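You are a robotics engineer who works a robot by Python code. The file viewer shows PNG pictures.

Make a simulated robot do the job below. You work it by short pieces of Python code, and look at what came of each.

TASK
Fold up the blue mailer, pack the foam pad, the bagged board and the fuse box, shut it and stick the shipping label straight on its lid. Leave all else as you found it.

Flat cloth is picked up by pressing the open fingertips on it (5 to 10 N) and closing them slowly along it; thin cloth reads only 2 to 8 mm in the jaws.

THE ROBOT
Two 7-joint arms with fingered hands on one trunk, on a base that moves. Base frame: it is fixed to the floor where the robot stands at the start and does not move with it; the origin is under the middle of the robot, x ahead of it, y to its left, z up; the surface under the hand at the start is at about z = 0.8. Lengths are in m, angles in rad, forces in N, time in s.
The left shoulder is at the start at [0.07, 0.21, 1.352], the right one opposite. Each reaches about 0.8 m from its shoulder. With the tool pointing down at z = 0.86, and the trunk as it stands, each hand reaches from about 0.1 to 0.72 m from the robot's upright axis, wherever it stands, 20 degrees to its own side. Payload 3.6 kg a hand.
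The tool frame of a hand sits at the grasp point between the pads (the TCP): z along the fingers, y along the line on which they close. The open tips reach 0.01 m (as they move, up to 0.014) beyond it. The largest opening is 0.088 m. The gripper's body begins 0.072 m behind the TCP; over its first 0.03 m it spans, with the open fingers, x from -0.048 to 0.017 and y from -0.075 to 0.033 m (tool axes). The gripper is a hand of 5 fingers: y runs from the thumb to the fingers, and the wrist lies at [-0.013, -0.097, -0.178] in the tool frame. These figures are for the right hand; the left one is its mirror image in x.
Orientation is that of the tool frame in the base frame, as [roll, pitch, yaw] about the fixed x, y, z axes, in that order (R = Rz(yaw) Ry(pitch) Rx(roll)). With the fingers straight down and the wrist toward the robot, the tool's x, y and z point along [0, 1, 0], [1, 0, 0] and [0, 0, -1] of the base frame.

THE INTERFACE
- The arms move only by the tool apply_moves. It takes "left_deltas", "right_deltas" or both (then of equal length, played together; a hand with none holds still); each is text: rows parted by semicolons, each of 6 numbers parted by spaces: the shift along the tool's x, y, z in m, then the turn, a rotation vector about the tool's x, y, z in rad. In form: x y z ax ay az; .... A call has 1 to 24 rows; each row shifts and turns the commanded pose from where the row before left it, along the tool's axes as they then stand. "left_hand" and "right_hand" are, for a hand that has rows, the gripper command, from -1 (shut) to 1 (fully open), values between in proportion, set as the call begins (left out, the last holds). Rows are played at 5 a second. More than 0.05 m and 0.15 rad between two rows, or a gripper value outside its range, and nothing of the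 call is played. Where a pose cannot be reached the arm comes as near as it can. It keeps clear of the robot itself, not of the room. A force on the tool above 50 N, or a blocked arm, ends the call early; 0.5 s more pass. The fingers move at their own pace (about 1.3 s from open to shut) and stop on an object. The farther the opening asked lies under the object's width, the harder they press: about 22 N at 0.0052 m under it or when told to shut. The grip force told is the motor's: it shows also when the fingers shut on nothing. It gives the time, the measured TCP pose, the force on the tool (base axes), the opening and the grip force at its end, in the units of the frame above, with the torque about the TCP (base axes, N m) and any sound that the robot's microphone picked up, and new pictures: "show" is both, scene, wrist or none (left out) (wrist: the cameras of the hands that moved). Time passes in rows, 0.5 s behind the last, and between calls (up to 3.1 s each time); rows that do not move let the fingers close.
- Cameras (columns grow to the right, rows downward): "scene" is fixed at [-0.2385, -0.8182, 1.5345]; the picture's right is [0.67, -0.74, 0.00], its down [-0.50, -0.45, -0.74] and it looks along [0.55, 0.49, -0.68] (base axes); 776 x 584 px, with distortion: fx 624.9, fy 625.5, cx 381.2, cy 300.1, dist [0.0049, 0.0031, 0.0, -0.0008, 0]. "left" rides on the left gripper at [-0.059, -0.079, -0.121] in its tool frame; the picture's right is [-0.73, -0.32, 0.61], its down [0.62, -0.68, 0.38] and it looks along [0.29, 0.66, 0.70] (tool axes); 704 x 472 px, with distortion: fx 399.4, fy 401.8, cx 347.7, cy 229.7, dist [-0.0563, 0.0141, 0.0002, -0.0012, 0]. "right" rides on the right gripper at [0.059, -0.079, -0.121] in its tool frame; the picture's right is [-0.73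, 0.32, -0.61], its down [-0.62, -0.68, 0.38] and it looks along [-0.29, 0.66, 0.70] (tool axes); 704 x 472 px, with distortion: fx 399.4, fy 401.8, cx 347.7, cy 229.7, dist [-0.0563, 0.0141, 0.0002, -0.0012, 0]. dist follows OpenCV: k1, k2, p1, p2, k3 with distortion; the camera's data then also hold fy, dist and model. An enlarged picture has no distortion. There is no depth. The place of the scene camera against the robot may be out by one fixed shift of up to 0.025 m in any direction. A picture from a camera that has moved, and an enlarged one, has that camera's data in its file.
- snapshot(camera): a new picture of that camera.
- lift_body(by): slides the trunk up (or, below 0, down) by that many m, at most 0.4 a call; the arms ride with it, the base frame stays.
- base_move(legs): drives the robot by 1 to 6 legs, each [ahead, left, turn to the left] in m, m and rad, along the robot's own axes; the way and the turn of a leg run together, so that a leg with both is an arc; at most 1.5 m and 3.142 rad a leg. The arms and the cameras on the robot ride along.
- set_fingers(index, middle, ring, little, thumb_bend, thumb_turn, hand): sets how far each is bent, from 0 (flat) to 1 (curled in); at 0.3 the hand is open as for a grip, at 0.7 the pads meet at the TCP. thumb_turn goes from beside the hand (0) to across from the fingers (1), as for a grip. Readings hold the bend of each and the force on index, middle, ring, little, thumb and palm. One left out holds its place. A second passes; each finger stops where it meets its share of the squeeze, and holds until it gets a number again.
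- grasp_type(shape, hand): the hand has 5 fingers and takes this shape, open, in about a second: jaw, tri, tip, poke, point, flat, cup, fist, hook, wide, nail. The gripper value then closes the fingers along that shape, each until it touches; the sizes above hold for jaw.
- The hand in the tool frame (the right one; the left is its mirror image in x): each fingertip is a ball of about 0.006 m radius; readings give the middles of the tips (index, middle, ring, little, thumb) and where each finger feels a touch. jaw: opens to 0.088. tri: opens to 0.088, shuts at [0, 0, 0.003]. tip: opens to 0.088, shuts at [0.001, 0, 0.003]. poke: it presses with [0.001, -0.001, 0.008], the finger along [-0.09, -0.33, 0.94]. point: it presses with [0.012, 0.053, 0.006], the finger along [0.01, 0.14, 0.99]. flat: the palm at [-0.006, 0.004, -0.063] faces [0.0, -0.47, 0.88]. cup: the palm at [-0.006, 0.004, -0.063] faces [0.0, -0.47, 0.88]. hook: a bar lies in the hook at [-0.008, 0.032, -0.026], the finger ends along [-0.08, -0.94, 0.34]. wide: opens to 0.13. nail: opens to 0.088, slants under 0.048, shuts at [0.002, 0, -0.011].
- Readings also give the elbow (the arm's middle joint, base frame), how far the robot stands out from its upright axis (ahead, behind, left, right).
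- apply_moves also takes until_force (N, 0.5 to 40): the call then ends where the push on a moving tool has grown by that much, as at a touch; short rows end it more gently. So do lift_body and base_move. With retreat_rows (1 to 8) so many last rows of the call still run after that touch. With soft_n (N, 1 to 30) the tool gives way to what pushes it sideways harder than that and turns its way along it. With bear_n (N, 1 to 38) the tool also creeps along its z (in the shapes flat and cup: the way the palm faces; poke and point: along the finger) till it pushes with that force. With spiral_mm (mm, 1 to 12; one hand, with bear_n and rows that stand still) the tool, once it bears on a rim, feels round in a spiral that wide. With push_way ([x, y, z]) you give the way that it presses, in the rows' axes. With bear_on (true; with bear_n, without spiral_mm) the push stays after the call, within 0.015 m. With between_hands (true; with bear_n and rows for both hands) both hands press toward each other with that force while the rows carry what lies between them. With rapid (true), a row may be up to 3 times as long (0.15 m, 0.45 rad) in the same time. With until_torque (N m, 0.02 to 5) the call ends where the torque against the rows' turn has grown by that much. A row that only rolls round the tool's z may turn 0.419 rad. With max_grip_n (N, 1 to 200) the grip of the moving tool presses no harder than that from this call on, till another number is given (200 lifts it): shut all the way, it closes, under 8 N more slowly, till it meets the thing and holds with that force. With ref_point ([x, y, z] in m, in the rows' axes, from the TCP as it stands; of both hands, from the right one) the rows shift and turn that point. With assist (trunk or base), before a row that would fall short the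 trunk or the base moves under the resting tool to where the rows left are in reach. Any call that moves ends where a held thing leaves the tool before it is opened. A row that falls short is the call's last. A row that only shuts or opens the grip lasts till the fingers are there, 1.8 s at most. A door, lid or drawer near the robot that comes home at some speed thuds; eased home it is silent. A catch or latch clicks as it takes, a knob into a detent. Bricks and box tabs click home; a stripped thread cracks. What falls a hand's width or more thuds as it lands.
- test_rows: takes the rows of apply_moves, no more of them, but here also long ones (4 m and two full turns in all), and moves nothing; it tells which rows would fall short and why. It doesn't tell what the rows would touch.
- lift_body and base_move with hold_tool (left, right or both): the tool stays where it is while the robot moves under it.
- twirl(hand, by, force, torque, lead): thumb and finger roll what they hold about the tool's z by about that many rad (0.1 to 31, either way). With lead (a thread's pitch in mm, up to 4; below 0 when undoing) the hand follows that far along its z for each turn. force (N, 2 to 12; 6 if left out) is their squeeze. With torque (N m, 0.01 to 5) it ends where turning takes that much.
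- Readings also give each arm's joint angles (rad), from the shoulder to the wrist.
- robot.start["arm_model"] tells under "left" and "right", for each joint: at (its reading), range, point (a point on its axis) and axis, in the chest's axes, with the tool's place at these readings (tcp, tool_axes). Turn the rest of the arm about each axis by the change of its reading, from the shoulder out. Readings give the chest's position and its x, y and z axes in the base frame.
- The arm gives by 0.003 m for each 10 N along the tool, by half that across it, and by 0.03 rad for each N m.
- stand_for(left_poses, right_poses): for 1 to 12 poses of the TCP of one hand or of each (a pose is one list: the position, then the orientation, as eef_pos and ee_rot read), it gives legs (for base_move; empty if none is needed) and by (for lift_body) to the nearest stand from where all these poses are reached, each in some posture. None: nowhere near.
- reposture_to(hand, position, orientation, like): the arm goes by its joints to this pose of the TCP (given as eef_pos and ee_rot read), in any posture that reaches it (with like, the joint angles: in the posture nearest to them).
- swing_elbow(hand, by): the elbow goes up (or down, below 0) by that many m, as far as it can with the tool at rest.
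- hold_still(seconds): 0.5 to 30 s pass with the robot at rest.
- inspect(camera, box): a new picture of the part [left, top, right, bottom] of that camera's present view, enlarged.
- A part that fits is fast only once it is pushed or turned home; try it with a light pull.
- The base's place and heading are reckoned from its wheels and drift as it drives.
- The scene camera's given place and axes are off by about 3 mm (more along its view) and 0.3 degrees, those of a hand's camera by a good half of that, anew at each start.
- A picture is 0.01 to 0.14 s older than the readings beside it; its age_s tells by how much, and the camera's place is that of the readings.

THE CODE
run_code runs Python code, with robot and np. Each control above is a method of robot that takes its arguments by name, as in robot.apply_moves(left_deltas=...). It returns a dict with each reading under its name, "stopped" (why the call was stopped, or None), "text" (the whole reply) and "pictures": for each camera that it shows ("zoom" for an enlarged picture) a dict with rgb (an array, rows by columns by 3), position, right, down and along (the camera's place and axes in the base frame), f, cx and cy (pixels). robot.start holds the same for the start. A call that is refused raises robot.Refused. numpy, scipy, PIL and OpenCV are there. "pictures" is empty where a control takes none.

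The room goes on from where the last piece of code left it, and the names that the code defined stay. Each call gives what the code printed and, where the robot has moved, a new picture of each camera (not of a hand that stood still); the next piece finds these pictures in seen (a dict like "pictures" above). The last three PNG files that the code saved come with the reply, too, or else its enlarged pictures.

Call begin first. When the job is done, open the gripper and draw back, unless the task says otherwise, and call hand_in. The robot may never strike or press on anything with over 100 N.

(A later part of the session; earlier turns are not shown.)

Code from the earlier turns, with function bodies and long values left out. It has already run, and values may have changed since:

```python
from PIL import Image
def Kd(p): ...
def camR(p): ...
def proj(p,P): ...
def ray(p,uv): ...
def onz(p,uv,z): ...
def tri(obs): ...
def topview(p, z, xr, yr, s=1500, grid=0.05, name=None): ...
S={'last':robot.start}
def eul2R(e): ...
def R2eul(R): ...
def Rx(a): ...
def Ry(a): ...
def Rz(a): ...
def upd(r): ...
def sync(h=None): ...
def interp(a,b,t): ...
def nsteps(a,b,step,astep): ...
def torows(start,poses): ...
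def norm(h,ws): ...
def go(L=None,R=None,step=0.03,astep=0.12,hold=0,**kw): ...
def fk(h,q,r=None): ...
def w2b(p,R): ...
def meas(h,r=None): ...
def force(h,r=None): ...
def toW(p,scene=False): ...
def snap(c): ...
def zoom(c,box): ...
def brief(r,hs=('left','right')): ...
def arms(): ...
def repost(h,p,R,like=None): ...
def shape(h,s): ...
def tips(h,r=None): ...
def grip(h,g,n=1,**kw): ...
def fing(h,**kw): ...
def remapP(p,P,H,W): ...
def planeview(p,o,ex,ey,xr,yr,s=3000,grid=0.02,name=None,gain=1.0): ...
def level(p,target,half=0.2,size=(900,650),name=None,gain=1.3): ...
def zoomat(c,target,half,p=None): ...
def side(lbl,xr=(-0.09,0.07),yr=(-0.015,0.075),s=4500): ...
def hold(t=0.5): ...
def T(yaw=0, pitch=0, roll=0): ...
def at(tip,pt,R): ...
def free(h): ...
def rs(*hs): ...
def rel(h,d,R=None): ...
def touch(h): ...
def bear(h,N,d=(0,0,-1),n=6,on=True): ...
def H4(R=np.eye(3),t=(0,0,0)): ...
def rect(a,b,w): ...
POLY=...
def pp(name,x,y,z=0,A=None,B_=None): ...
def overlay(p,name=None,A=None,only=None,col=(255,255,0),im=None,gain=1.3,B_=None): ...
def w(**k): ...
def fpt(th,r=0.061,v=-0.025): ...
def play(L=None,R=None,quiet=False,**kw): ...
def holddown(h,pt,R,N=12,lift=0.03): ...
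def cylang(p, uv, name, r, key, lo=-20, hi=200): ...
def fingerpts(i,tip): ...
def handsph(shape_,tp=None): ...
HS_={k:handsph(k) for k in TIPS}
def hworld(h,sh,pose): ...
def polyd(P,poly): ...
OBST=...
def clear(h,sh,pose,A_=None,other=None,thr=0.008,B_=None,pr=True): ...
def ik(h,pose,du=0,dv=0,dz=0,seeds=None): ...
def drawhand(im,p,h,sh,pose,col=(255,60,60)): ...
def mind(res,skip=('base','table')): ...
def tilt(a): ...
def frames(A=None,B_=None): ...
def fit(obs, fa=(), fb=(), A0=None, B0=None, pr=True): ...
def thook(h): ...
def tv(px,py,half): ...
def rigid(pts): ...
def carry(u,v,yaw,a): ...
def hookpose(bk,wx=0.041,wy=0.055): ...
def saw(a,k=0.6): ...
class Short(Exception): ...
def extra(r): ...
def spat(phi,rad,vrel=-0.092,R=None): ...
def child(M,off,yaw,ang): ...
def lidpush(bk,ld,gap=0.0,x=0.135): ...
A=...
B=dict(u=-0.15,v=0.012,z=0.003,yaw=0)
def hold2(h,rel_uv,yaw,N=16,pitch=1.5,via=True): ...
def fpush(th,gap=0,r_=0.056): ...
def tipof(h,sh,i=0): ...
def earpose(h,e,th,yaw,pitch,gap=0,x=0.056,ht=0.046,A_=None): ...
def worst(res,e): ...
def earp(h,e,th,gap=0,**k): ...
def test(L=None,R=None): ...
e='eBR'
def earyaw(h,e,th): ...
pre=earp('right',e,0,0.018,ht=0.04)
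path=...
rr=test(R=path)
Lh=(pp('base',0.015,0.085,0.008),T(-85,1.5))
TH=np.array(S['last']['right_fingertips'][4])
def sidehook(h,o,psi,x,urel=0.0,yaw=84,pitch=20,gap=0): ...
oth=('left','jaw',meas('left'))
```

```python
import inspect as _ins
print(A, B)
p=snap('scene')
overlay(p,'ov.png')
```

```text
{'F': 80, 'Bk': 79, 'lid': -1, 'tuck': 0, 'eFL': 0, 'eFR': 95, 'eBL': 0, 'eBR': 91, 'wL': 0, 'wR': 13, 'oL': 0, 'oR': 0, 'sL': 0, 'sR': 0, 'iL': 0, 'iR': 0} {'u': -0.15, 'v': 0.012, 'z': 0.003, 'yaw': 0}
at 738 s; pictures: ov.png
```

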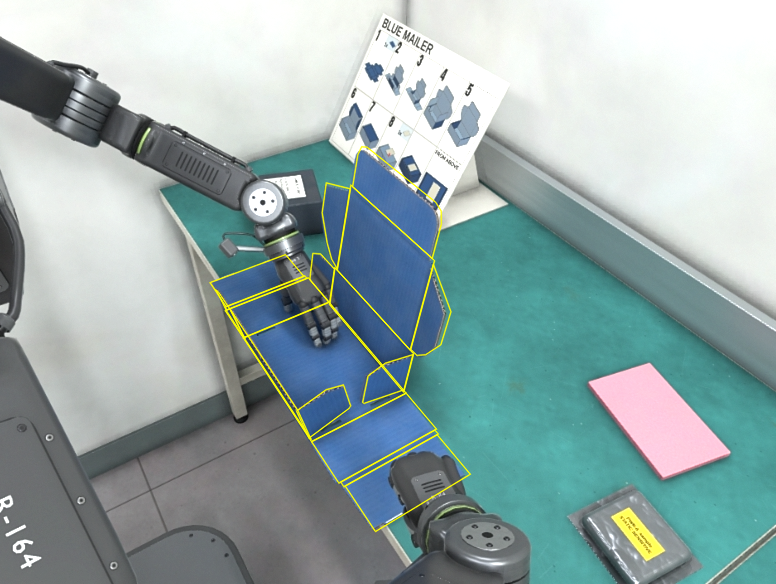

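```python
print(POLY); print(OBST)
z=zoom('scene',[325,10,515,220])
```

```text
{'base': [(-0.0778, -0.116), (0.0778, -0.116), (0.0778, 0.116), (-0.0778, 0.116)], 'F': [(0, -0.1115), (0.0745, -0.1115), (0.0745, 0.1115), (0, 0.1115)], 'Bk': [(0, -0.1115), (0.076, -0.1115), (0.076, 0.1115), (0, 0.1115)], 'lid': [(0, -0.104), (0.151, -0.104), (0.151, 0.104), (0, 0.104)], 'tuck': [(0, -0.099), (0.05, -0.099), (0.065, -0.093), (0.07, -0.08), (0.07, 0.08), (0.065, 0.093), (0.05, 0.099), (0, 0.099)], 'eFL': [(0, 0.003), (0.069, 0.003), (0.072, 0.006), (0.072, 0.058), (0.047, 0.0725), (0, 0.0725)], 'eBL': [(0, -0.003), (0.069, -0.003), (0.072, -0.006), (0.072, -0.058), (0.047, -0.0725), (0, -0.0725)], 'wL': [(0, -0.002), (0.02, -0.008), (0.04, -0.027), (0.067, -0.068), (0.067, -0.121), (0, -0.145)], 'oL': [(0, -0.0778), (0.075, -0.0778), (0.075, 0.0778), (0, 0.0778)], 'sL': [(0, -0.075), (0.008, -0.075), (0.008, 0.075), (0, 0.075)], 'iL': [(0, -0.073), (0.073, -0.073), (0.073, 0.073), (0, 0.073)], 'eFR': [(0, -0.003), (0.069, -0.003), (0.072, -0.006), (0.072, -0.058), (0.047, -0.0725), (0, -0.0725)], 'eBR': [(0, 0.003), (0.069, 0.003), (0.072, 0.006), (0.072, 0.058), (0.047, 0.0725), (0, 0.0725)], 'wR': [(0, 0.002), (0.02, 0.008), (0.04, 0.027), (0.067, 0.068), (0.067, 0.121), (0, 0.145)], 'oR': [(0, -0.0778), (0.075, -0.0778), (0.075, 0.0778), (0, 0.0778)], 'sR': [(0, -0.075), (0.008, -0.075), (0.008, 0.075), (0, 0.075)], 'iR': [(0, -0.073), (0.073, -0.073), (0.073, 0.073), (0, 0.073)]}
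{'table': ([-0.204, -1.5, -0.04], [0.6, 0.64, 0]), 'printer': ([-0.1, 0.305, 0], [0.07, 0.49, 0.085]), 'bag': ([-0.03, -0.505, 0], [0.095, -0.37, 0.03]), 'fuse': ([-0.17, -0.425, 0], [-0.105, -0.34, 0.03]), 'foam': ([0.13, -0.43, 0], [0.28, -0.235, 0.014]), 'board': ([0.19, 0.195, 0], [0.39, 0.64, 0.27]), 'back': ([0.38, -1.5, 0], [0.6, 1, 2]), 'rack': ([-0.2, -1.2, 0], [0.2, -0.63, 0.12])}
at 740 s; pictures: 599_zoom.png
```

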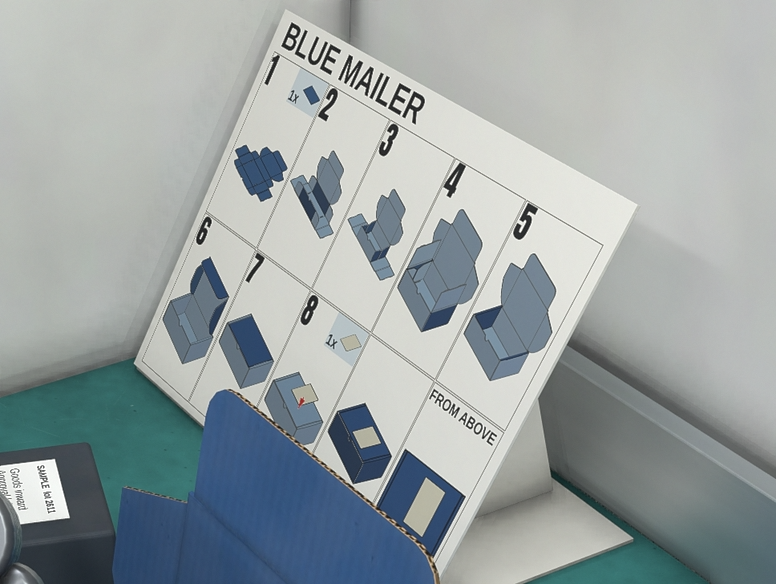

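```python
z=zoom('scene',[190,130,380,272])
```

```text
at 742 s; pictures: 600_zoom.png
```

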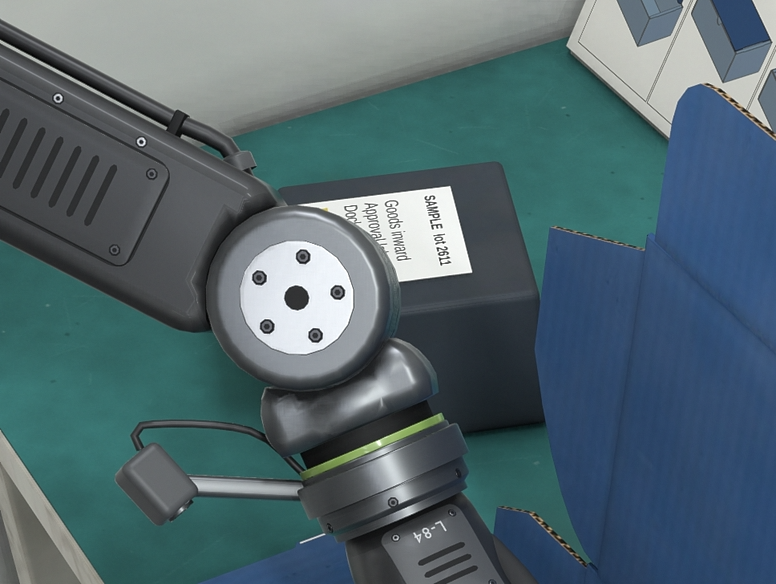

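```python
h='right'
for x,ur,gap in [(0.10,-0.07,0.006),(0.08,-0.066,0.006),(0.061,-0.064,0.006),(0.061,-0.064,0)]:
    P,a=sidehook(h,0,0,x,ur,gap=gap);print(x,P[0].round(3),ik(h,P)[:2],end=' ');clear(h,'thook',P,a)
P0,_=sidehook(h,0,0,0.105,-0.072,gap=0.006)
go(R=[(P0[0]+[0,0,0.06],P0[1]),P0],step=0.02,until_force=5)
print(tips('right'));arms()
p=snap('right');overlay(p,'ov.png')
```

```text
0.1 [-0.217 -0.258 -0.014] (np.float64(0.0), array([ 0.11,  0.76, -0.6 ,  1.11,  2.05, -1.12, -2.05])) right thook | iR/middle2:3 iR/middle3:3 table/middle2:7 table/middle3:7
0.08 [-0.213 -0.238 -0.014] (np.float64(0.0), array([ 0.12,  0.74, -0.63,  1.15,  2.03, -1.07, -2.01])) right thook | iR/middle2:3 iR/middle3:3 table/thumb3:5 table/thumb2:6 table/middle2:6 table/middle3:6 iR/thumb3:8
0.061 [-0.211 -0.219 -0.014] (np.float64(0.0), array([ 0.12,  0.73, -0.66,  1.18,  2.02, -1.03, -1.97])) right thook | iR/thumb2:0 iR/middle2:3 iR/middle3:3 table/thumb3:3 table/thumb2:4 iR/thumb3:4 table/middle2:6 table/middle3:6 iR/thumb1:7
0.061 [-0.211 -0.219 -0.008] (np.float64(0.0), array([ 0.12,  0.75, -0.66,  1.22,  2.02, -1.02, -1.96])) right thook | iR/thumb3:-2 iR/thumb2:0 table/thumb3:3 table/thumb2:4
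R p [-0.2181 -0.2644 -0.0129] err [ 0.5 -1.9  1.1] 0.1deg F [ 0.4 -0.2 -0.2] w 0.0279 ff [0.1, 0.0, 0.0, 0.1, 0.0, 0.0]
[[-0.2251 -0.2841  0.0325]
 [-0.2114 -0.2813  0.0226]
 [-0.1993 -0.2876  0.0284]
 [-0.1897 -0.2912  0.0331]
 [-0.2215 -0.2939 -0.0109]]
left q [0.639, 0.618, -1.304, 1.354, 1.557, -0.691, -1.127] elbowW [-0.3275  0.3674  0.3252]
right q [0.086, 0.77, -0.581, 1.134, 2.046, -1.114, -2.046] elbowW [-0.4475 -0.4112  0.3048]
chestW [-0.5608  0.0027  0.5357] base [-0.2412, -0.2259, -0.272]
at 750 s; pictures: scene, right, ov.png
```

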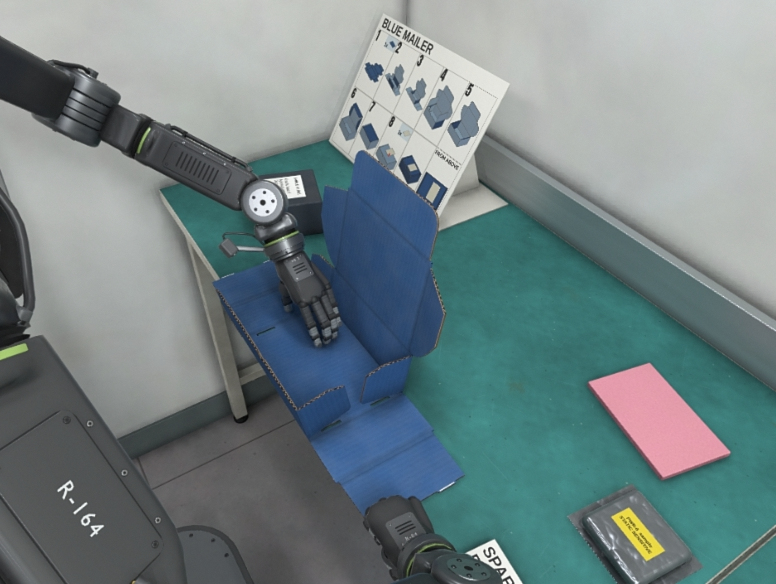

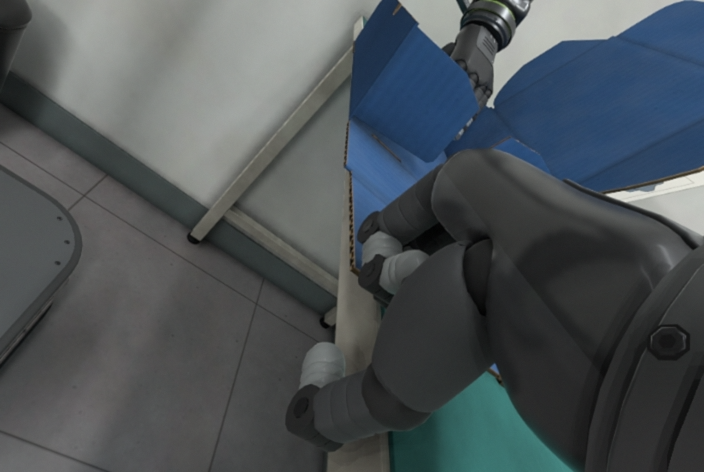

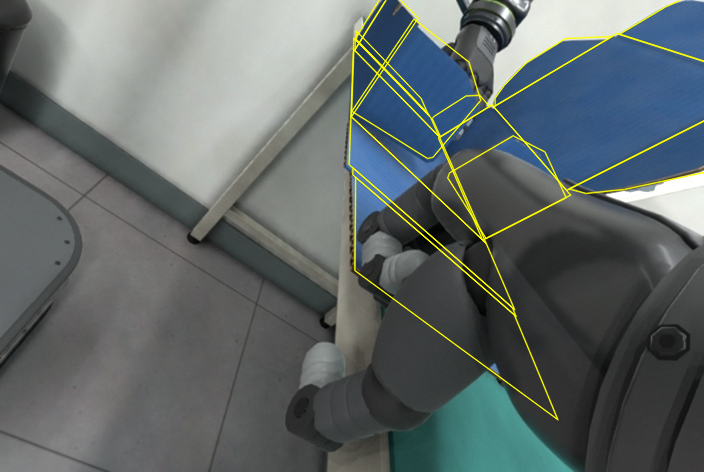

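```python
P1,_=sidehook(h,0,0,0.061,-0.065,gap=0.005)
P1=(P1[0]+[0,0.002,-0.001],P1[1])
go(R=P1,step=0.01,until_force=3)
print(tips('right')[4])
go(R=rel(h,[0,0.002,0.03]),step=0.006,until_force=5)
print(tips('right')[4],touch('right'))
```

```text
R p [-0.2113 -0.2173 -0.014 ] err [ 0.3 -0.7 -0. ] 0.1deg F [ 0.2 -0.3 -0.3] w 0.0279 ff [0.1, 0.0, 0.0, 0.0, 0.0, 0.0]
[-0.2148 -0.2467 -0.012 ]
R p [-0.2107 -0.2168  0.0174] err [ 0.9 -2.3  1.4] 0.2deg F [ 0.   0.3 -0.7] w 0.0283 ff [0.0, 0.0, 0.1, 0.1, 0.6, 0.1]
[-0.2142 -0.2463  0.0194] right_touch: [-, -, -, -, [0.001, -0.0242, -0.0168]]
at 757 s; pictures: scene, right
```

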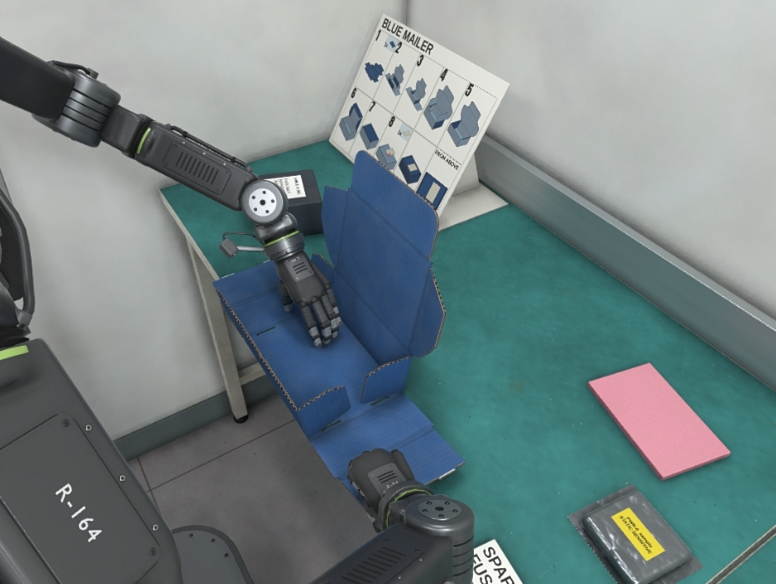

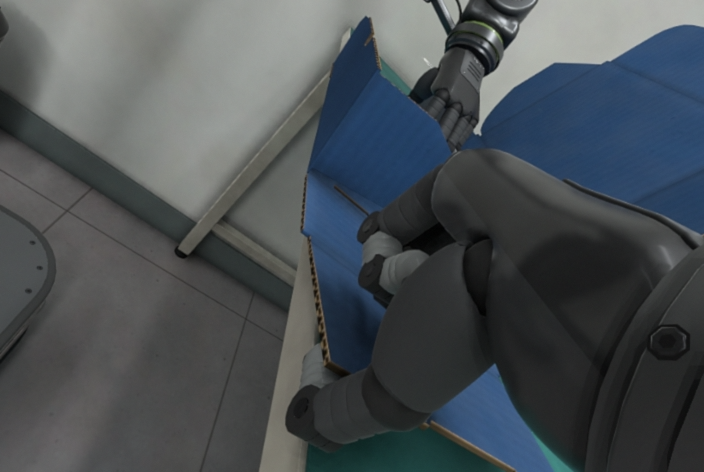

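```python
path=[(8,4,0.060,-0.03),(10,6,0.059,-0.005),(20,18,0.057,0),(40,30,0.053,0)]
PP=[]
for o,psi,x,ur in path:
    P,a=sidehook(h,o,psi,x,ur);PP.append(P);print(P[0].round(3),end=' ');clear(h,'thook',P,a)
go(R=PP,step=0.01,until_force=7)
print(tips('right')[4],touch('right'));brief(S['last'],['left'])
p=snap('scene');overlay(p,'ov.png',A=a,only=['oR','sR','iR','base'])
```

```text
[-0.177 -0.217  0.016] right thook | iR/thumb3:0 iR/thumb2:0
[-0.152 -0.215  0.023] right thook | iR/thumb3:0 iR/thumb2:0
[-0.147 -0.202  0.058] right thook | iR/thumb3:0 iR/thumb2:4
[-0.147 -0.162  0.102] right thook | iR/thumb3:-1
R p [-0.147  -0.1638  0.101 ] err [-0.4 -2.1 -0.5] 0.2deg F [-0.4 -0.3 -0.6] w 0.0287 ff [0.0, 0.0, 0.0, 0.0, 1.0, 0.0]
[-0.1504 -0.1933  0.103 ] right_touch: [-, -, -, -, [0.0022, -0.0226, -0.0137]]
L p [-0.1336  0.0968  0.0106] err [-0.1 -0.8 -1.3] 0.1deg F [-2.1  0.8 16.4] w 0.0791 ff [0.0, 9.4, 0.0, 0.0, 7.5, 0.0]
at 766 s; pictures: scene, right, ov.png
```

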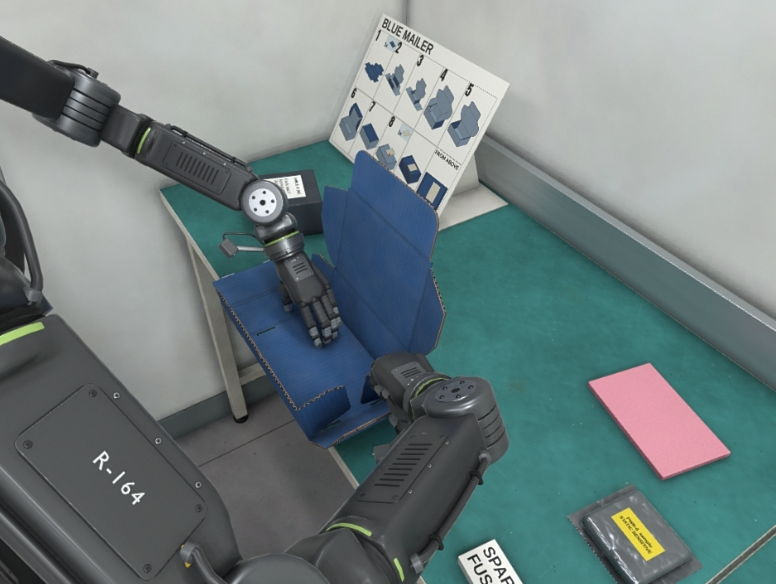

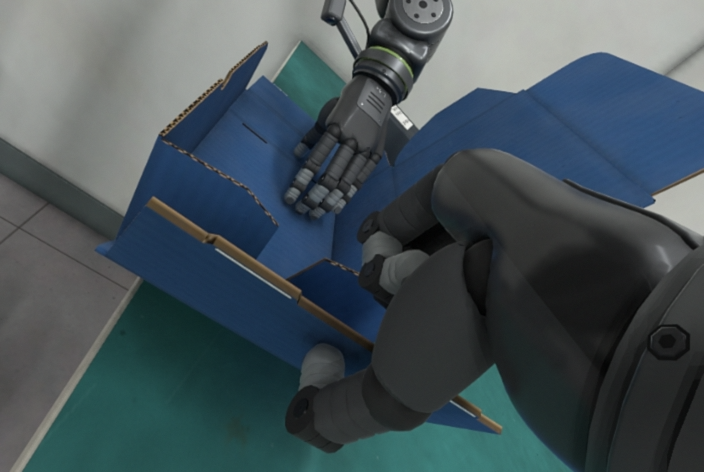

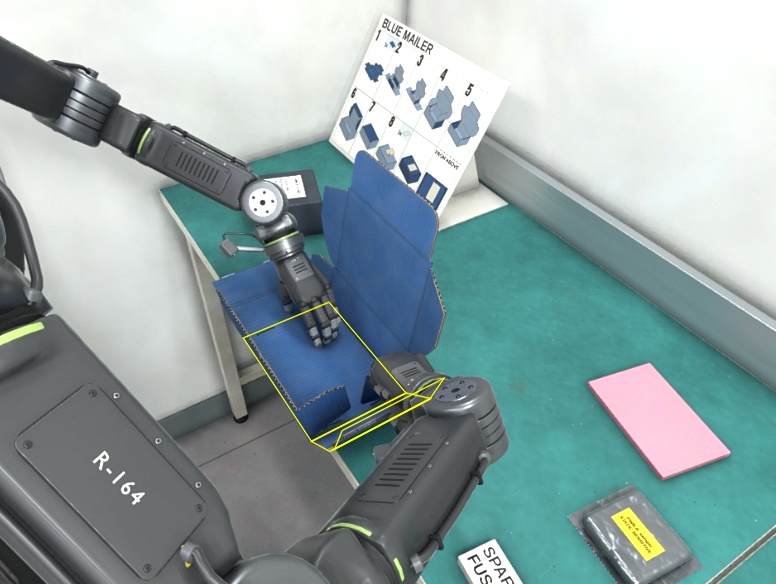

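```python
p=snap('right')
a2,_=fit([(p,'iR',(0.073,0.073,0),(155,198)),(p,'iR',(0.073,-0.073,0),(502,429))],['oR','sR'],A0=w(oR=40,sR=15,iR=15),pr=True)
print(pp('iR',0.073,0.073,0,a2),pp('iR',0.073,-0.073,0,a2))
overlay(p,'ov.png',A=a,gain=1.6)
```

```text
{'oR': np.float64(204.6), 'sR': np.float64(-14.5)} {} res [ 134.   81. -339. -235.]
[-0.077   0.0376 -0.0633] [-0.223   0.0376 -0.0633]
at 768 s; pictures: ov.png
```

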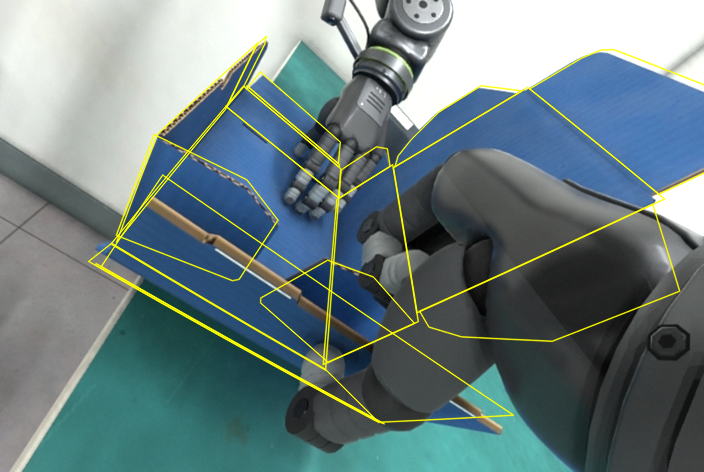

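```python
obs=[(p,'iR',(0.073,-0.073,0),(155,198)),(p,'iR',(0.073,0.073,0),(502,429)),(p,'oR',(0.075,-0.0778,-0.003),(96,249))]
a2,_=fit(obs,['oR','sR','iR'],A0=w(oR=40,sR=15,iR=15),pr=True)
print(pp('iR',0.073,0.073,0,a2),pp('iR',0.073,-0.073,0,a2))
M=frames(a2)['iR'];print('thumb in panel',(tips('right')[4]-M[:3,3])@M[:3,:3])
overlay(p,'ov.png',A=a2,gain=1.6)
```

```text
{'oR': np.float64(46.1), 'sR': np.float64(-65.5), 'iR': np.float64(85.1)} {} res [-8. -4.  1. -2.  1.  1.]
[-0.077  -0.1921  0.1201] [-0.223  -0.1921  0.1201]
thumb in panel [ 0.0579 -0.0004 -0.0081]
at 768 s; pictures: ov.png
```

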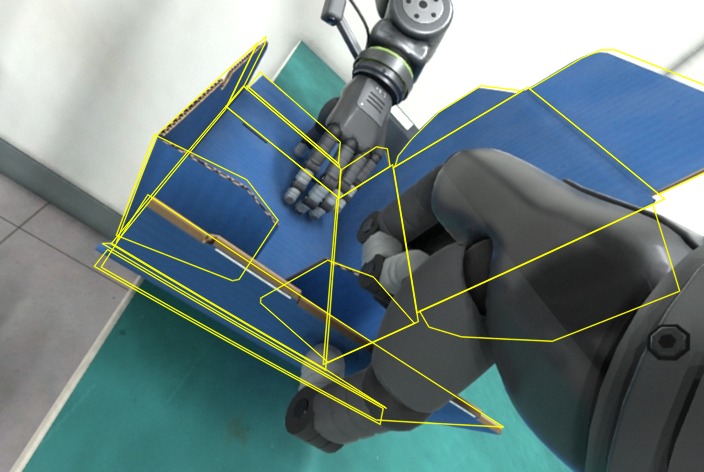

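```python
path=[(55,21,0.058),(70,22,0.057),(86,24,0.056)]
PP=[]
for o,psi,x in path:
    P,a=sidehook(h,o,psi,x,0);PP.append(P);print(P[0].round(3),end=' ');clear(h,'thook',P,a)
go(R=PP,step=0.012,until_force=7)
print(tips('right')[4],touch('right'));brief(S['last'],['left'])
p=snap('right');overlay(p,'ov.png',A=a,gain=1.6)
```

```text
[-0.147 -0.142  0.123] right thook | iR/thumb3:-1
[-0.147 -0.107  0.135] right thook | iR/thumb3:-1
[-0.147 -0.067  0.137] right thook | iR/thumb3:-1
R p [-0.1463 -0.0689  0.1382] err [ 0.3 -2.4  0.7] 0.2deg F [ 0.2 -1.   0. ] w 0.0284 ff [0.0, 0.1, 0.0, 0.0, 0.9, 0.0]
[-0.1498 -0.0984  0.1402] right_touch: [-, -, -, -, [-0.0026, -0.0225, -0.0049]]
L p [-0.1336  0.0968  0.0106] err [-0.1 -0.8 -1.3] 0.2deg F [-1.3  1.5 16.7] w 0.0791 ff [0.0, 9.2, 0.0, 0.2, 7.5, 0.0]
at 776 s; pictures: scene, right, ov.png
```

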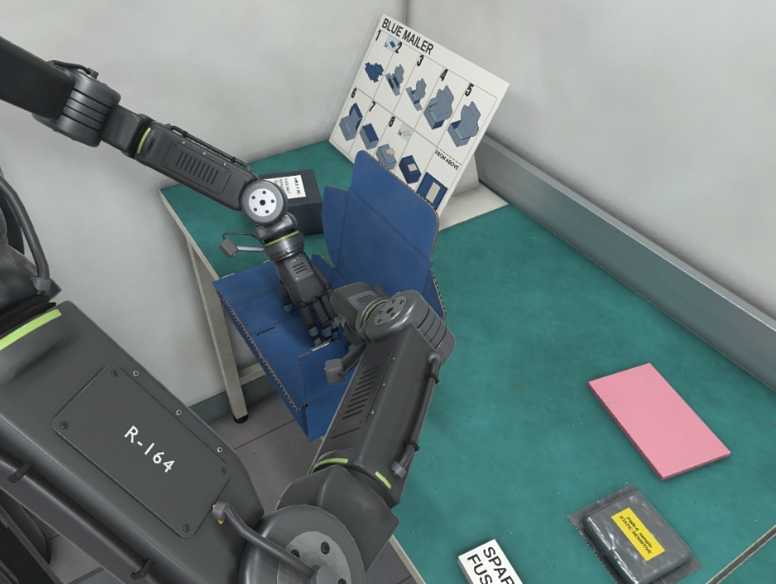

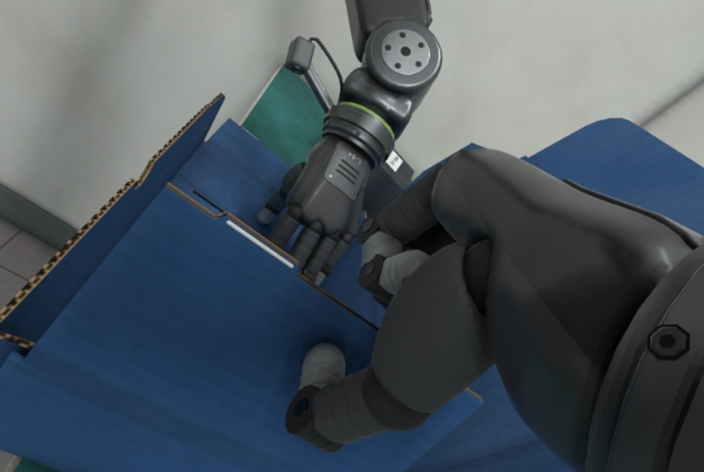

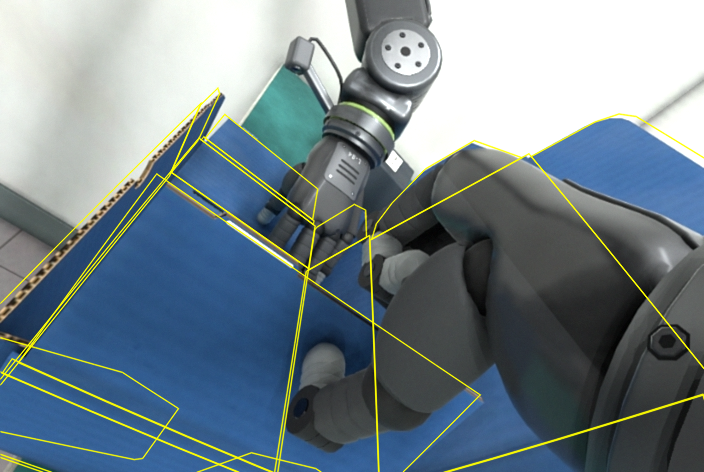

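```python
path=[(90,40,0.056),(91,60,0.056),(91,75,0.056),(91,90,0.056)]
PP=[]
for o,psi,x in path:
    P,a=sidehook(h,o,psi,x,0);PP.append(P);print(P[0].round(3),end=' ');clear(h,'thook',P,a,other=('left','jaw',meas('left')),thr=0.02)
for P in PP[:3]:
    r=go(R=P,step=0.008,until_force=7)
    print(tips('right')[4],touch('right'))
    if r['stopped']:break
brief(S['last'],['left'])
p=snap('right');overlay(p,'ov.png',A=w(oR=91,sR=37,iR=38),gain=1.6)
```

```text
[-0.147 -0.042  0.13 ] right thook | iR/thumb3:0 iR/middle2:11 iR/middle3:11 iR/thumb2:13 iR/ring2:14 iR/ring3:14 iR/index2:15 iR/index3:16
[-0.147 -0.024  0.115] right thook | iR/thumb3:0 iR/thumb2:8 iR/middle2:16 iR/middle3:16
[-0.147 -0.016  0.102] right thook | iR/thumb3:0 iR/thumb2:4
[-0.147 -0.011  0.087] right thook | iR/thumb2:-1 iR/thumb3:0
R p [-0.1467 -0.0432  0.129 ] err [-0.1 -1.6 -0.8] 0.2deg F [ 0.5 -1.2 -0.1] w 0.0286 ff [0.0, 0.0, 0.1, 0.0, 2.1, 0.1]
[-0.1502 -0.0726  0.131 ] right_touch: [-, -, -, -, [-0.0025, -0.0227, -0.0051]]
R p [-0.1471 -0.0263  0.1156] err [-0.5 -2.5  0.5] 0.3deg F [-0.2 -1.7  0.6] w 0.0284 ff [0.0, 0.0, 0.0, 0.0, 1.8, 0.0]
[-0.1506 -0.0557  0.1176] right_touch: [-, -, -, -, [-0.0017, -0.0229, -0.0061]]
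R p [-0.1473 -0.0183  0.1008] err [-0.7 -2.6 -0.8] 0.3deg F [-0.6 -1.   1.8] w 0.0279 ff [0.0, 0.1, 0.1, 0.0, 2.0, 0.0]
[-0.1507 -0.0478  0.1028] right_touch: [-, -, -, -, [-0.0021, -0.023, -0.0041]]
L p [-0.1335  0.0967  0.0106] err [ 0.  -0.8 -1.3] 0.2deg F [-0.1  1.  17.1] w 0.0791 ff [0.1, 8.7, 0.0, 0.1, 8.1, 0.1]
at 783 s; pictures: scene, right, ov.png
```

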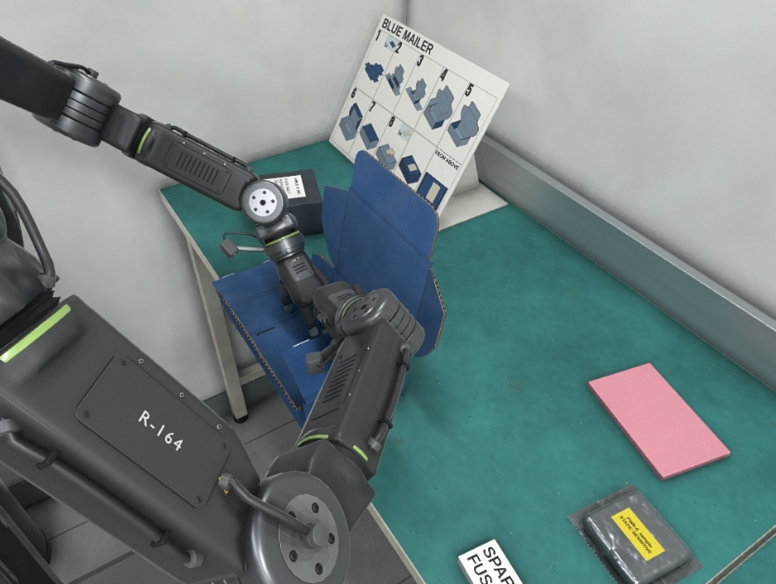

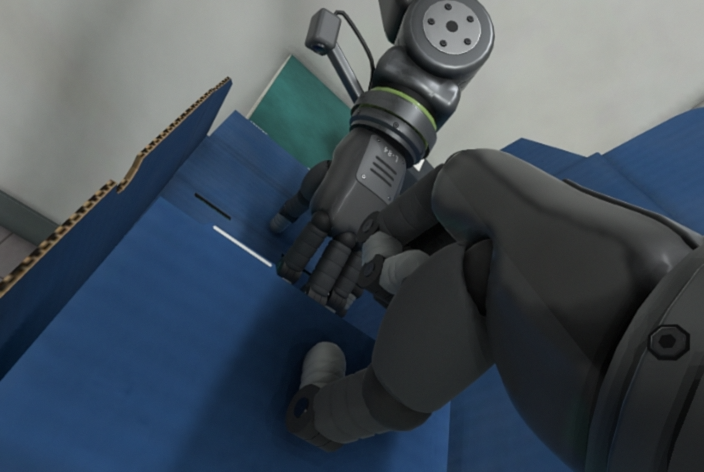

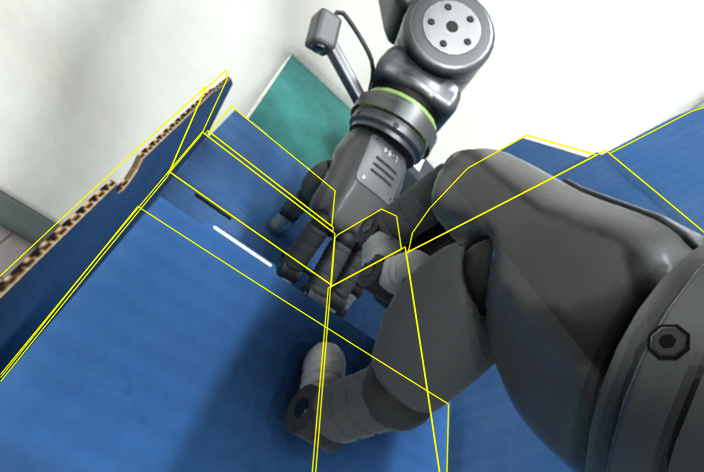

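```python
z=zoom('scene',[250,310,400,460-37])
a2,_=fit([(p,'iR',(0.073,-0.073,-0.003),(162,196))],['oR','iR'],A0=w(oR=91,sR=37,iR=38))
overlay(z,'ov.png',A=a2,gain=1.6,only=['oR','sR','iR','F','base','eFR'])
M=frames(a2)['iR'];print('thumb in panel',(tips('right')[4]-M[:3,3])@M[:3,:3])
Image.fromarray(np.clip(z['rgb']*1.7,0,255).astype(np.uint8)).save('z.png')
pl=snap('left');overlay(pl,'ovl.png',A=a2,gain=1.6)
```

```text
{'oR': np.float64(155.3), 'iR': np.float64(-27.1)} {} res [-5. -4.]
thumb in panel [-0.0008 -0.0007 -0.0759]
at 786 s; pictures: ov.png, z.png, ovl.png
```

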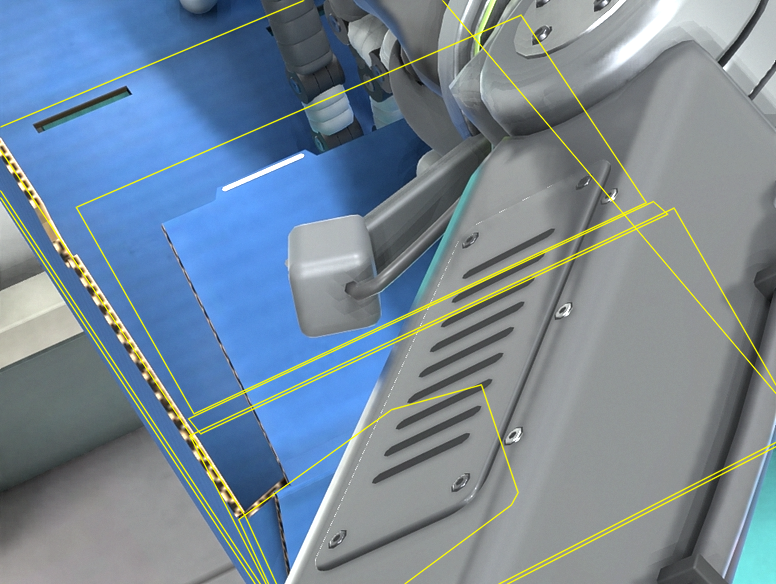

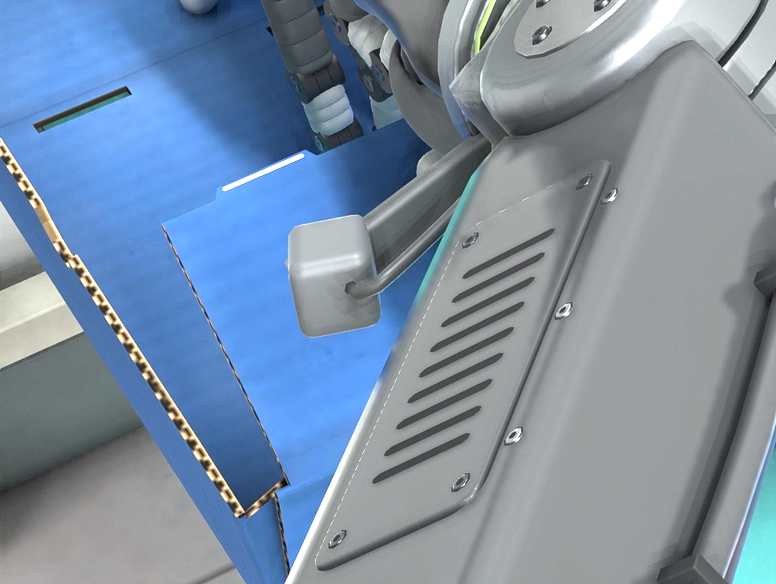

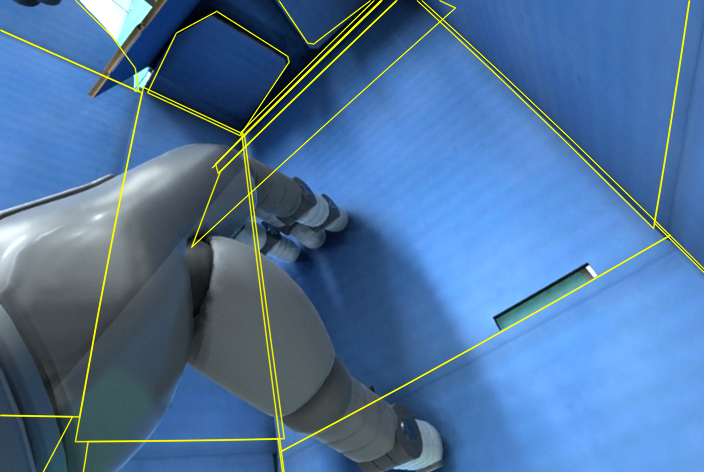

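```python
print(tri([(z,(163,226)),(p,(162,196))]) if False else '')
obs=[(p,'iR',(0.073,-0.073,-0.003),(162,196)),(z,'iR',(0.073,-0.073,-0.003),(163,226)),(pl,'iR',(0.073,0.073,0),(90,96)),(z,'iR',(0,-0.073,-0.003),(286,484))]
a2,_=fit(obs,['oR','iR'],A0=w(oR=95,sR=37,iR=38))
M=frames(a2)['iR'];print('thumb in panel',(tips('right')[4]-M[:3,3])@M[:3,:3])
overlay(z,'ov.png',A=a2,gain=1.6,only=['oR','sR','iR','F','base','eFR'])
overlay(pl,'ovl.png',A=a2,gain=1.6)
```

```text
{'oR': np.float64(90.0), 'iR': np.float64(33.0)} {} res [-15.  -5.   5.  -2.   2.  -5.  14. -20.]
thumb in panel [ 0.0551 -0.0007 -0.0027]
at 786 s; pictures: ov.png, ovl.png
```

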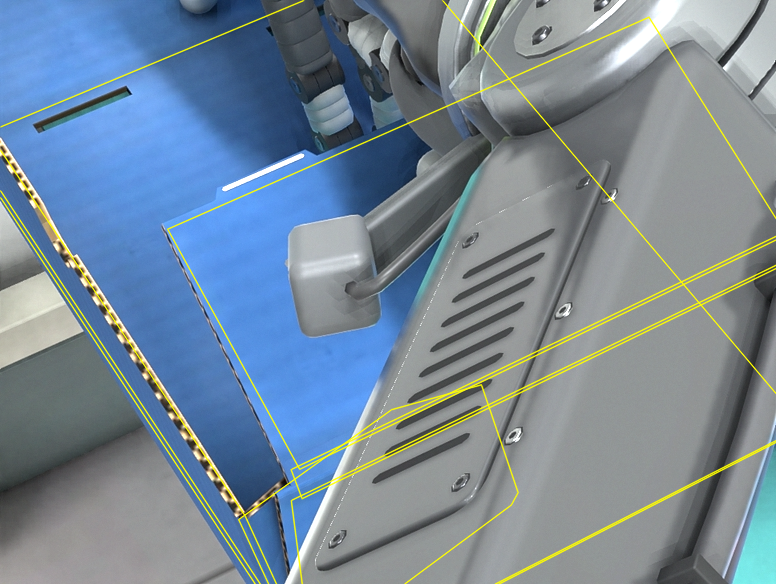

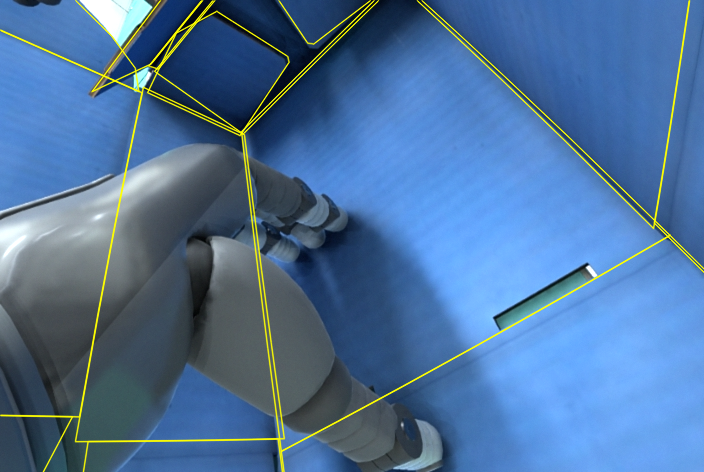

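```python
for o,psi,x,pt in [(90,90,0.056,10),(90,105,0.056,0),(88,120,0.056,-5),(88,120,0.056,-15),(86,135,0.056,-15),(86,135,0.056,-25)]:
    P,a=sidehook(h,o,psi,x,0,pitch=pt);print(o,psi,pt,P[0].round(3),ik(h,P)[:2],end=' ');clear(h,'thook',P,a,other=('left','jaw',meas('left')),thr=0.025)
C,r_,nm=HS_['jaw'];print(sorted(set(nm)))
for n_ in sorted(set(nm)):
    i=[k for k in range(len(nm)) if nm[k]==n_];print(n_,C[i[0]].round(3),C[i[-1]].round(3),r_[i].max().round(4))
```

```text
90 90 10 [-0.147 -0.014  0.083] (np.float64(0.0), array([ 0.68,  0.61, -1.31,  1.6 ,  1.44, -0.65, -0.84])) right thook | iR/thumb3:0 iR/thumb2:3 iR/middle2:21 iR/middle3:21
90 105 0 [-0.147 -0.015  0.062] (np.float64(0.0), array([ 0.73,  0.54, -1.38,  1.56,  1.23, -0.75, -0.62])) right thook | iR/thumb3:0 iR/thumb2:1 iR/middle2:23 iR/middle3:23
88 120 -5 [-0.147 -0.021  0.047] (np.float64(0.0), array([ 0.75,  0.51, -1.41,  1.52,  1.16, -0.8 , -0.57])) right thook | iR/thumb2:-1 iR/thumb3:-1 iR/thumb1:22 eFR/thumb2:25
88 120 -15 [-0.147 -0.024  0.042] (np.float64(0.0), array([ 0.82,  0.44, -1.49,  1.49,  1.06, -0.93, -0.42])) right thook | iR/thumb3:0 iR/thumb2:2 iR/middle2:22 iR/middle3:22 OTHER/middle1:24 OTHER/middle2:24
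86 135 -15 [-0.147 -0.032  0.03 ] (np.float64(0.0), array([ 0.78,  0.44, -1.46,  1.46,  1.05, -0.92, -0.46])) right thook | iR/thumb2:-2 iR/thumb3:-2 eFR/thumb2:19 eFR/thumb3:19 iR/thumb1:21 eBR/thumb2:24 eBR/thumb3:25
86 135 -25 [-0.148 -0.035  0.026] (np.float64(0.0), array([ 0.87,  0.36, -1.58,  1.4 ,  1.01, -1.03, -0.34])) right thook | iR/thumb3:0 iR/thumb2:1 OTHER/middle1:21 eFR/thumb2:21 eFR/thumb3:22 iR/middle2:23 iR/middle3:23
['bracket', 'cam', 'flange', 'index1', 'index2', 'index3', 'little1', 'little2', 'little3', 'middle1', 'middle2', 'middle3', 'palm', 'ring1', 'ring2', 'ring3', 'thumb1', 'thumb2', 'thumb3', 'wrist']
bracket [ 0.055 -0.085 -0.128] [-0.013 -0.061 -0.13 ] 0.008
cam [ 0.062 -0.085 -0.128] [ 0.062 -0.085 -0.128] 0.021
flange [-0.013 -0.052 -0.118] [-0.013 -0.07  -0.142] 0.04
index1 [ 0.008  0.029 -0.07 ] [ 0.006  0.046 -0.034] 0.009
index2 [ 0.006  0.046 -0.034] [ 0.005  0.049 -0.012] 0.0075
index3 [ 0.005  0.049 -0.012] [0.004 0.049 0.002] 0.0062
little1 [-0.036  0.017 -0.078] [-0.036  0.033 -0.046] 0.009
little2 [-0.036  0.033 -0.046] [-0.036  0.041 -0.029] 0.0075
little3 [-0.036  0.041 -0.029] [-0.036  0.048 -0.016] 0.0062
middle1 [-0.008  0.03  -0.071] [-0.008  0.055 -0.035] 0.009
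middle2 [-0.008  0.055 -0.035] [-0.008  0.056 -0.011] 0.0075
middle3 [-0.008  0.056 -0.011] [-0.009  0.05   0.002] 0.0062
palm [ 0.002  0.02  -0.076] [-0.031 -0.04  -0.098] 0.019
ring1 [-0.023  0.025 -0.072] [-0.023  0.044 -0.035] 0.009
ring2 [-0.023  0.044 -0.035] [-0.023  0.049 -0.014] 0.0075
ring3 [-0.023  0.049 -0.014] [-0.024  0.05  -0.   ] 0.0062
thumb1 [ 0.006 -0.02  -0.08 ] [ 0.    -0.035 -0.047] 0.015
thumb2 [ 0.    -0.035 -0.047] [ 0.    -0.045 -0.018] 0.009
thumb3 [ 0.    -0.045 -0.018] [ 0.    -0.05   0.001] 0.0075
wrist [-0.013 -0.097 -0.178] [-0.013 -0.097 -0.178] 0.05
at 786 s; pictures: none, as the robot has not moved
```

```python
for o,psi,x,pt in [(90,90,0.056,10),(90,105,0.057,-2),(89,120,0.058,-15)]:
    P,a=sidehook(h,o,psi,x,0,pitch=pt)
    r=go(R=P,step=0.008,astep=0.06,until_force=7)
    print(tips('right')[4],touch('right'))
    if r['stopped']:break
brief(S['last'],['left'])
pl=snap('left');overlay(pl,'ovl.png',A=a,gain=1.6)
z=zoom('scene',[250,310,430,445]);overlay(z,'ov.png',A=a,gain=1.6,only=['oR','sR','iR','F','base','eFR'])
```

```text
R p [-0.1463 -0.0135  0.0839] err [0.4 0.2 1.3] 0.5deg F [ 0.  -0.1  3.1] w 0.0279 ff [0.0, 0.0, 0.0, 0.1, 3.1, 0.1]
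[-0.1499 -0.0409  0.0917] right_touch: [-, -, -, -, [-0.0008, -0.0279, -0.0056]]
R p [-0.1465 -0.0159  0.0626] err [ 0.4 -1.9  1.7] 0.5deg F [ 0.5 -1.1  5.3] w 0.0283 ff [0.1, 0.1, 0.1, 0.0, 5.2, 0.1]
[-0.1503 -0.0418  0.0759] right_touch: [-, -, -, -, [-0.0029, -0.0292, -0.0058]]
R p [-0.1465 -0.0225  0.0429] err [ 0.8 -1.4  2.5] 0.3deg F [0.2 1.9 5. ] w 0.0282 ff [0.0, 0.0, 0.0, 0.0, 4.4, 0.0]
[-0.15   -0.0448  0.0617] right_touch: [-, -, -, -, [-0.002, -0.0297, -0.0063]]
L p [-0.1335  0.097   0.0105] err [ 0.1 -0.6 -1.4] 0.3deg F [-0.1 -0.9 16.9] w 0.0791 ff [0.0, 7.7, 0.0, 0.0, 9.0, 0.1]
at 795 s; pictures: scene, right, ovl.png, ov.png
```

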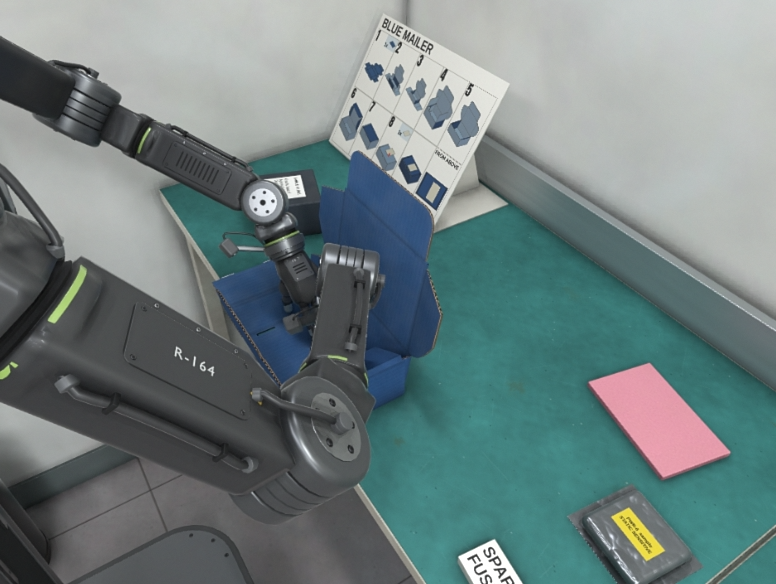

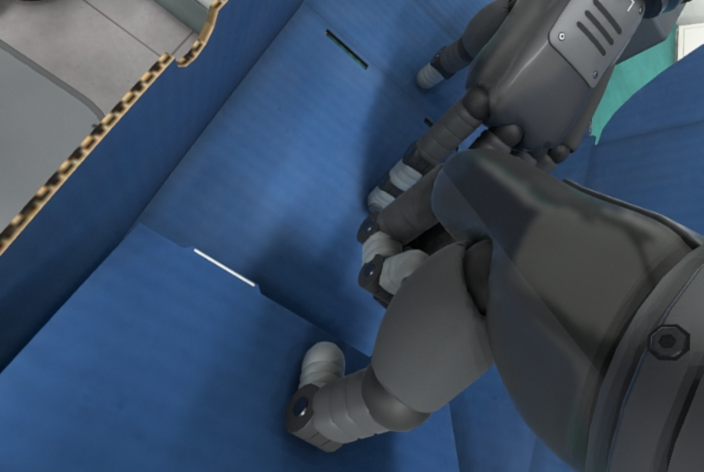

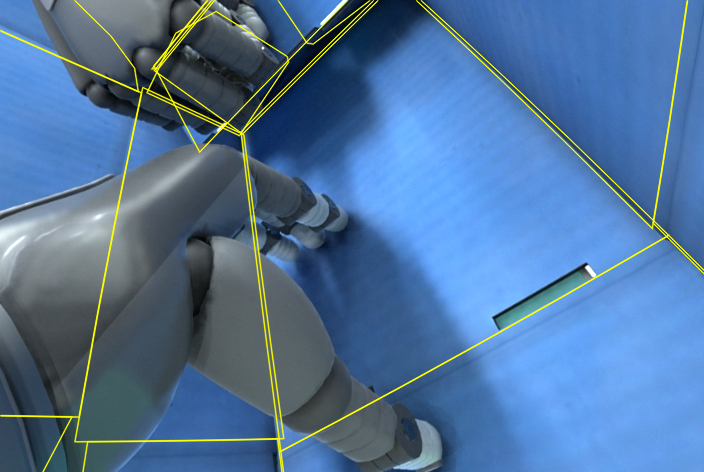

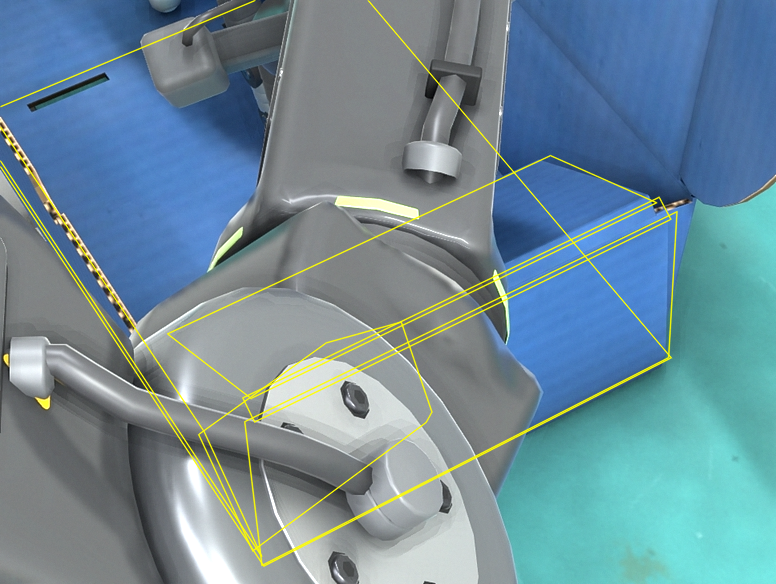

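```python
for o,psi,x,pt in [(89,130,0.059,-20),(89,142,0.060,-26)]:
    P,a=sidehook(h,o,psi,x,0,pitch=pt);clear(h,'thook',P,a,other=('left','jaw',meas('left')),thr=0.02)
    r=go(R=P,step=0.006,astep=0.06,until_force=6)
    print(tips('right')[4],touch('right'))
    if r['stopped']:break
brief(S['last'],['left']);arms()
pl=snap('left');overlay(pl,'ovl.png',A=a,gain=1.6)
z=zoom('scene',[280,310,460,445]);overlay(z,'ov.png',A=a,gain=1.6,only=['oR','sR','iR','F','base','eFR'])
```

```text
right thook | iR/thumb3:0 iR/thumb2:0 OTHER/middle1:18
  STOP: stopped in row 3 (right hand): the force on the tool changed by as much as was asked; the commanded pose now l
R p [-0.1467 -0.0241  0.0347] err [0. 0. 0.] 0.0deg F [-0.4  1.2  3.5] w 0.0282 ff [0.1, 0.0, 0.1, 0.0, 3.3, 0.0]
[-0.15  -0.045  0.055] right_touch: [-, -, -, -, [-0.0025, -0.029, -0.006]]
L p [-0.1332  0.0969  0.0106] err [ 0.3 -0.6 -1.3] 0.4deg F [-0.5  0.2 17.5] w 0.0791 ff [0.0, 7.5, 0.1, 0.1, 9.6, 0.0]
left q [0.642, 0.62, -1.306, 1.363, 1.546, -0.693, -1.115] elbowW [-0.3263  0.3701  0.3265]
right q [0.616, 0.349, -1.197, 1.454, 0.852, -1.155, -0.52] elbowW [-0.3134 -0.2894  0.2989]
chestW [-0.561   0.0025  0.5336] base [-0.2412, -0.2259, -0.272]
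at 800 s; pictures: scene, right, ovl.png, ov.png
```

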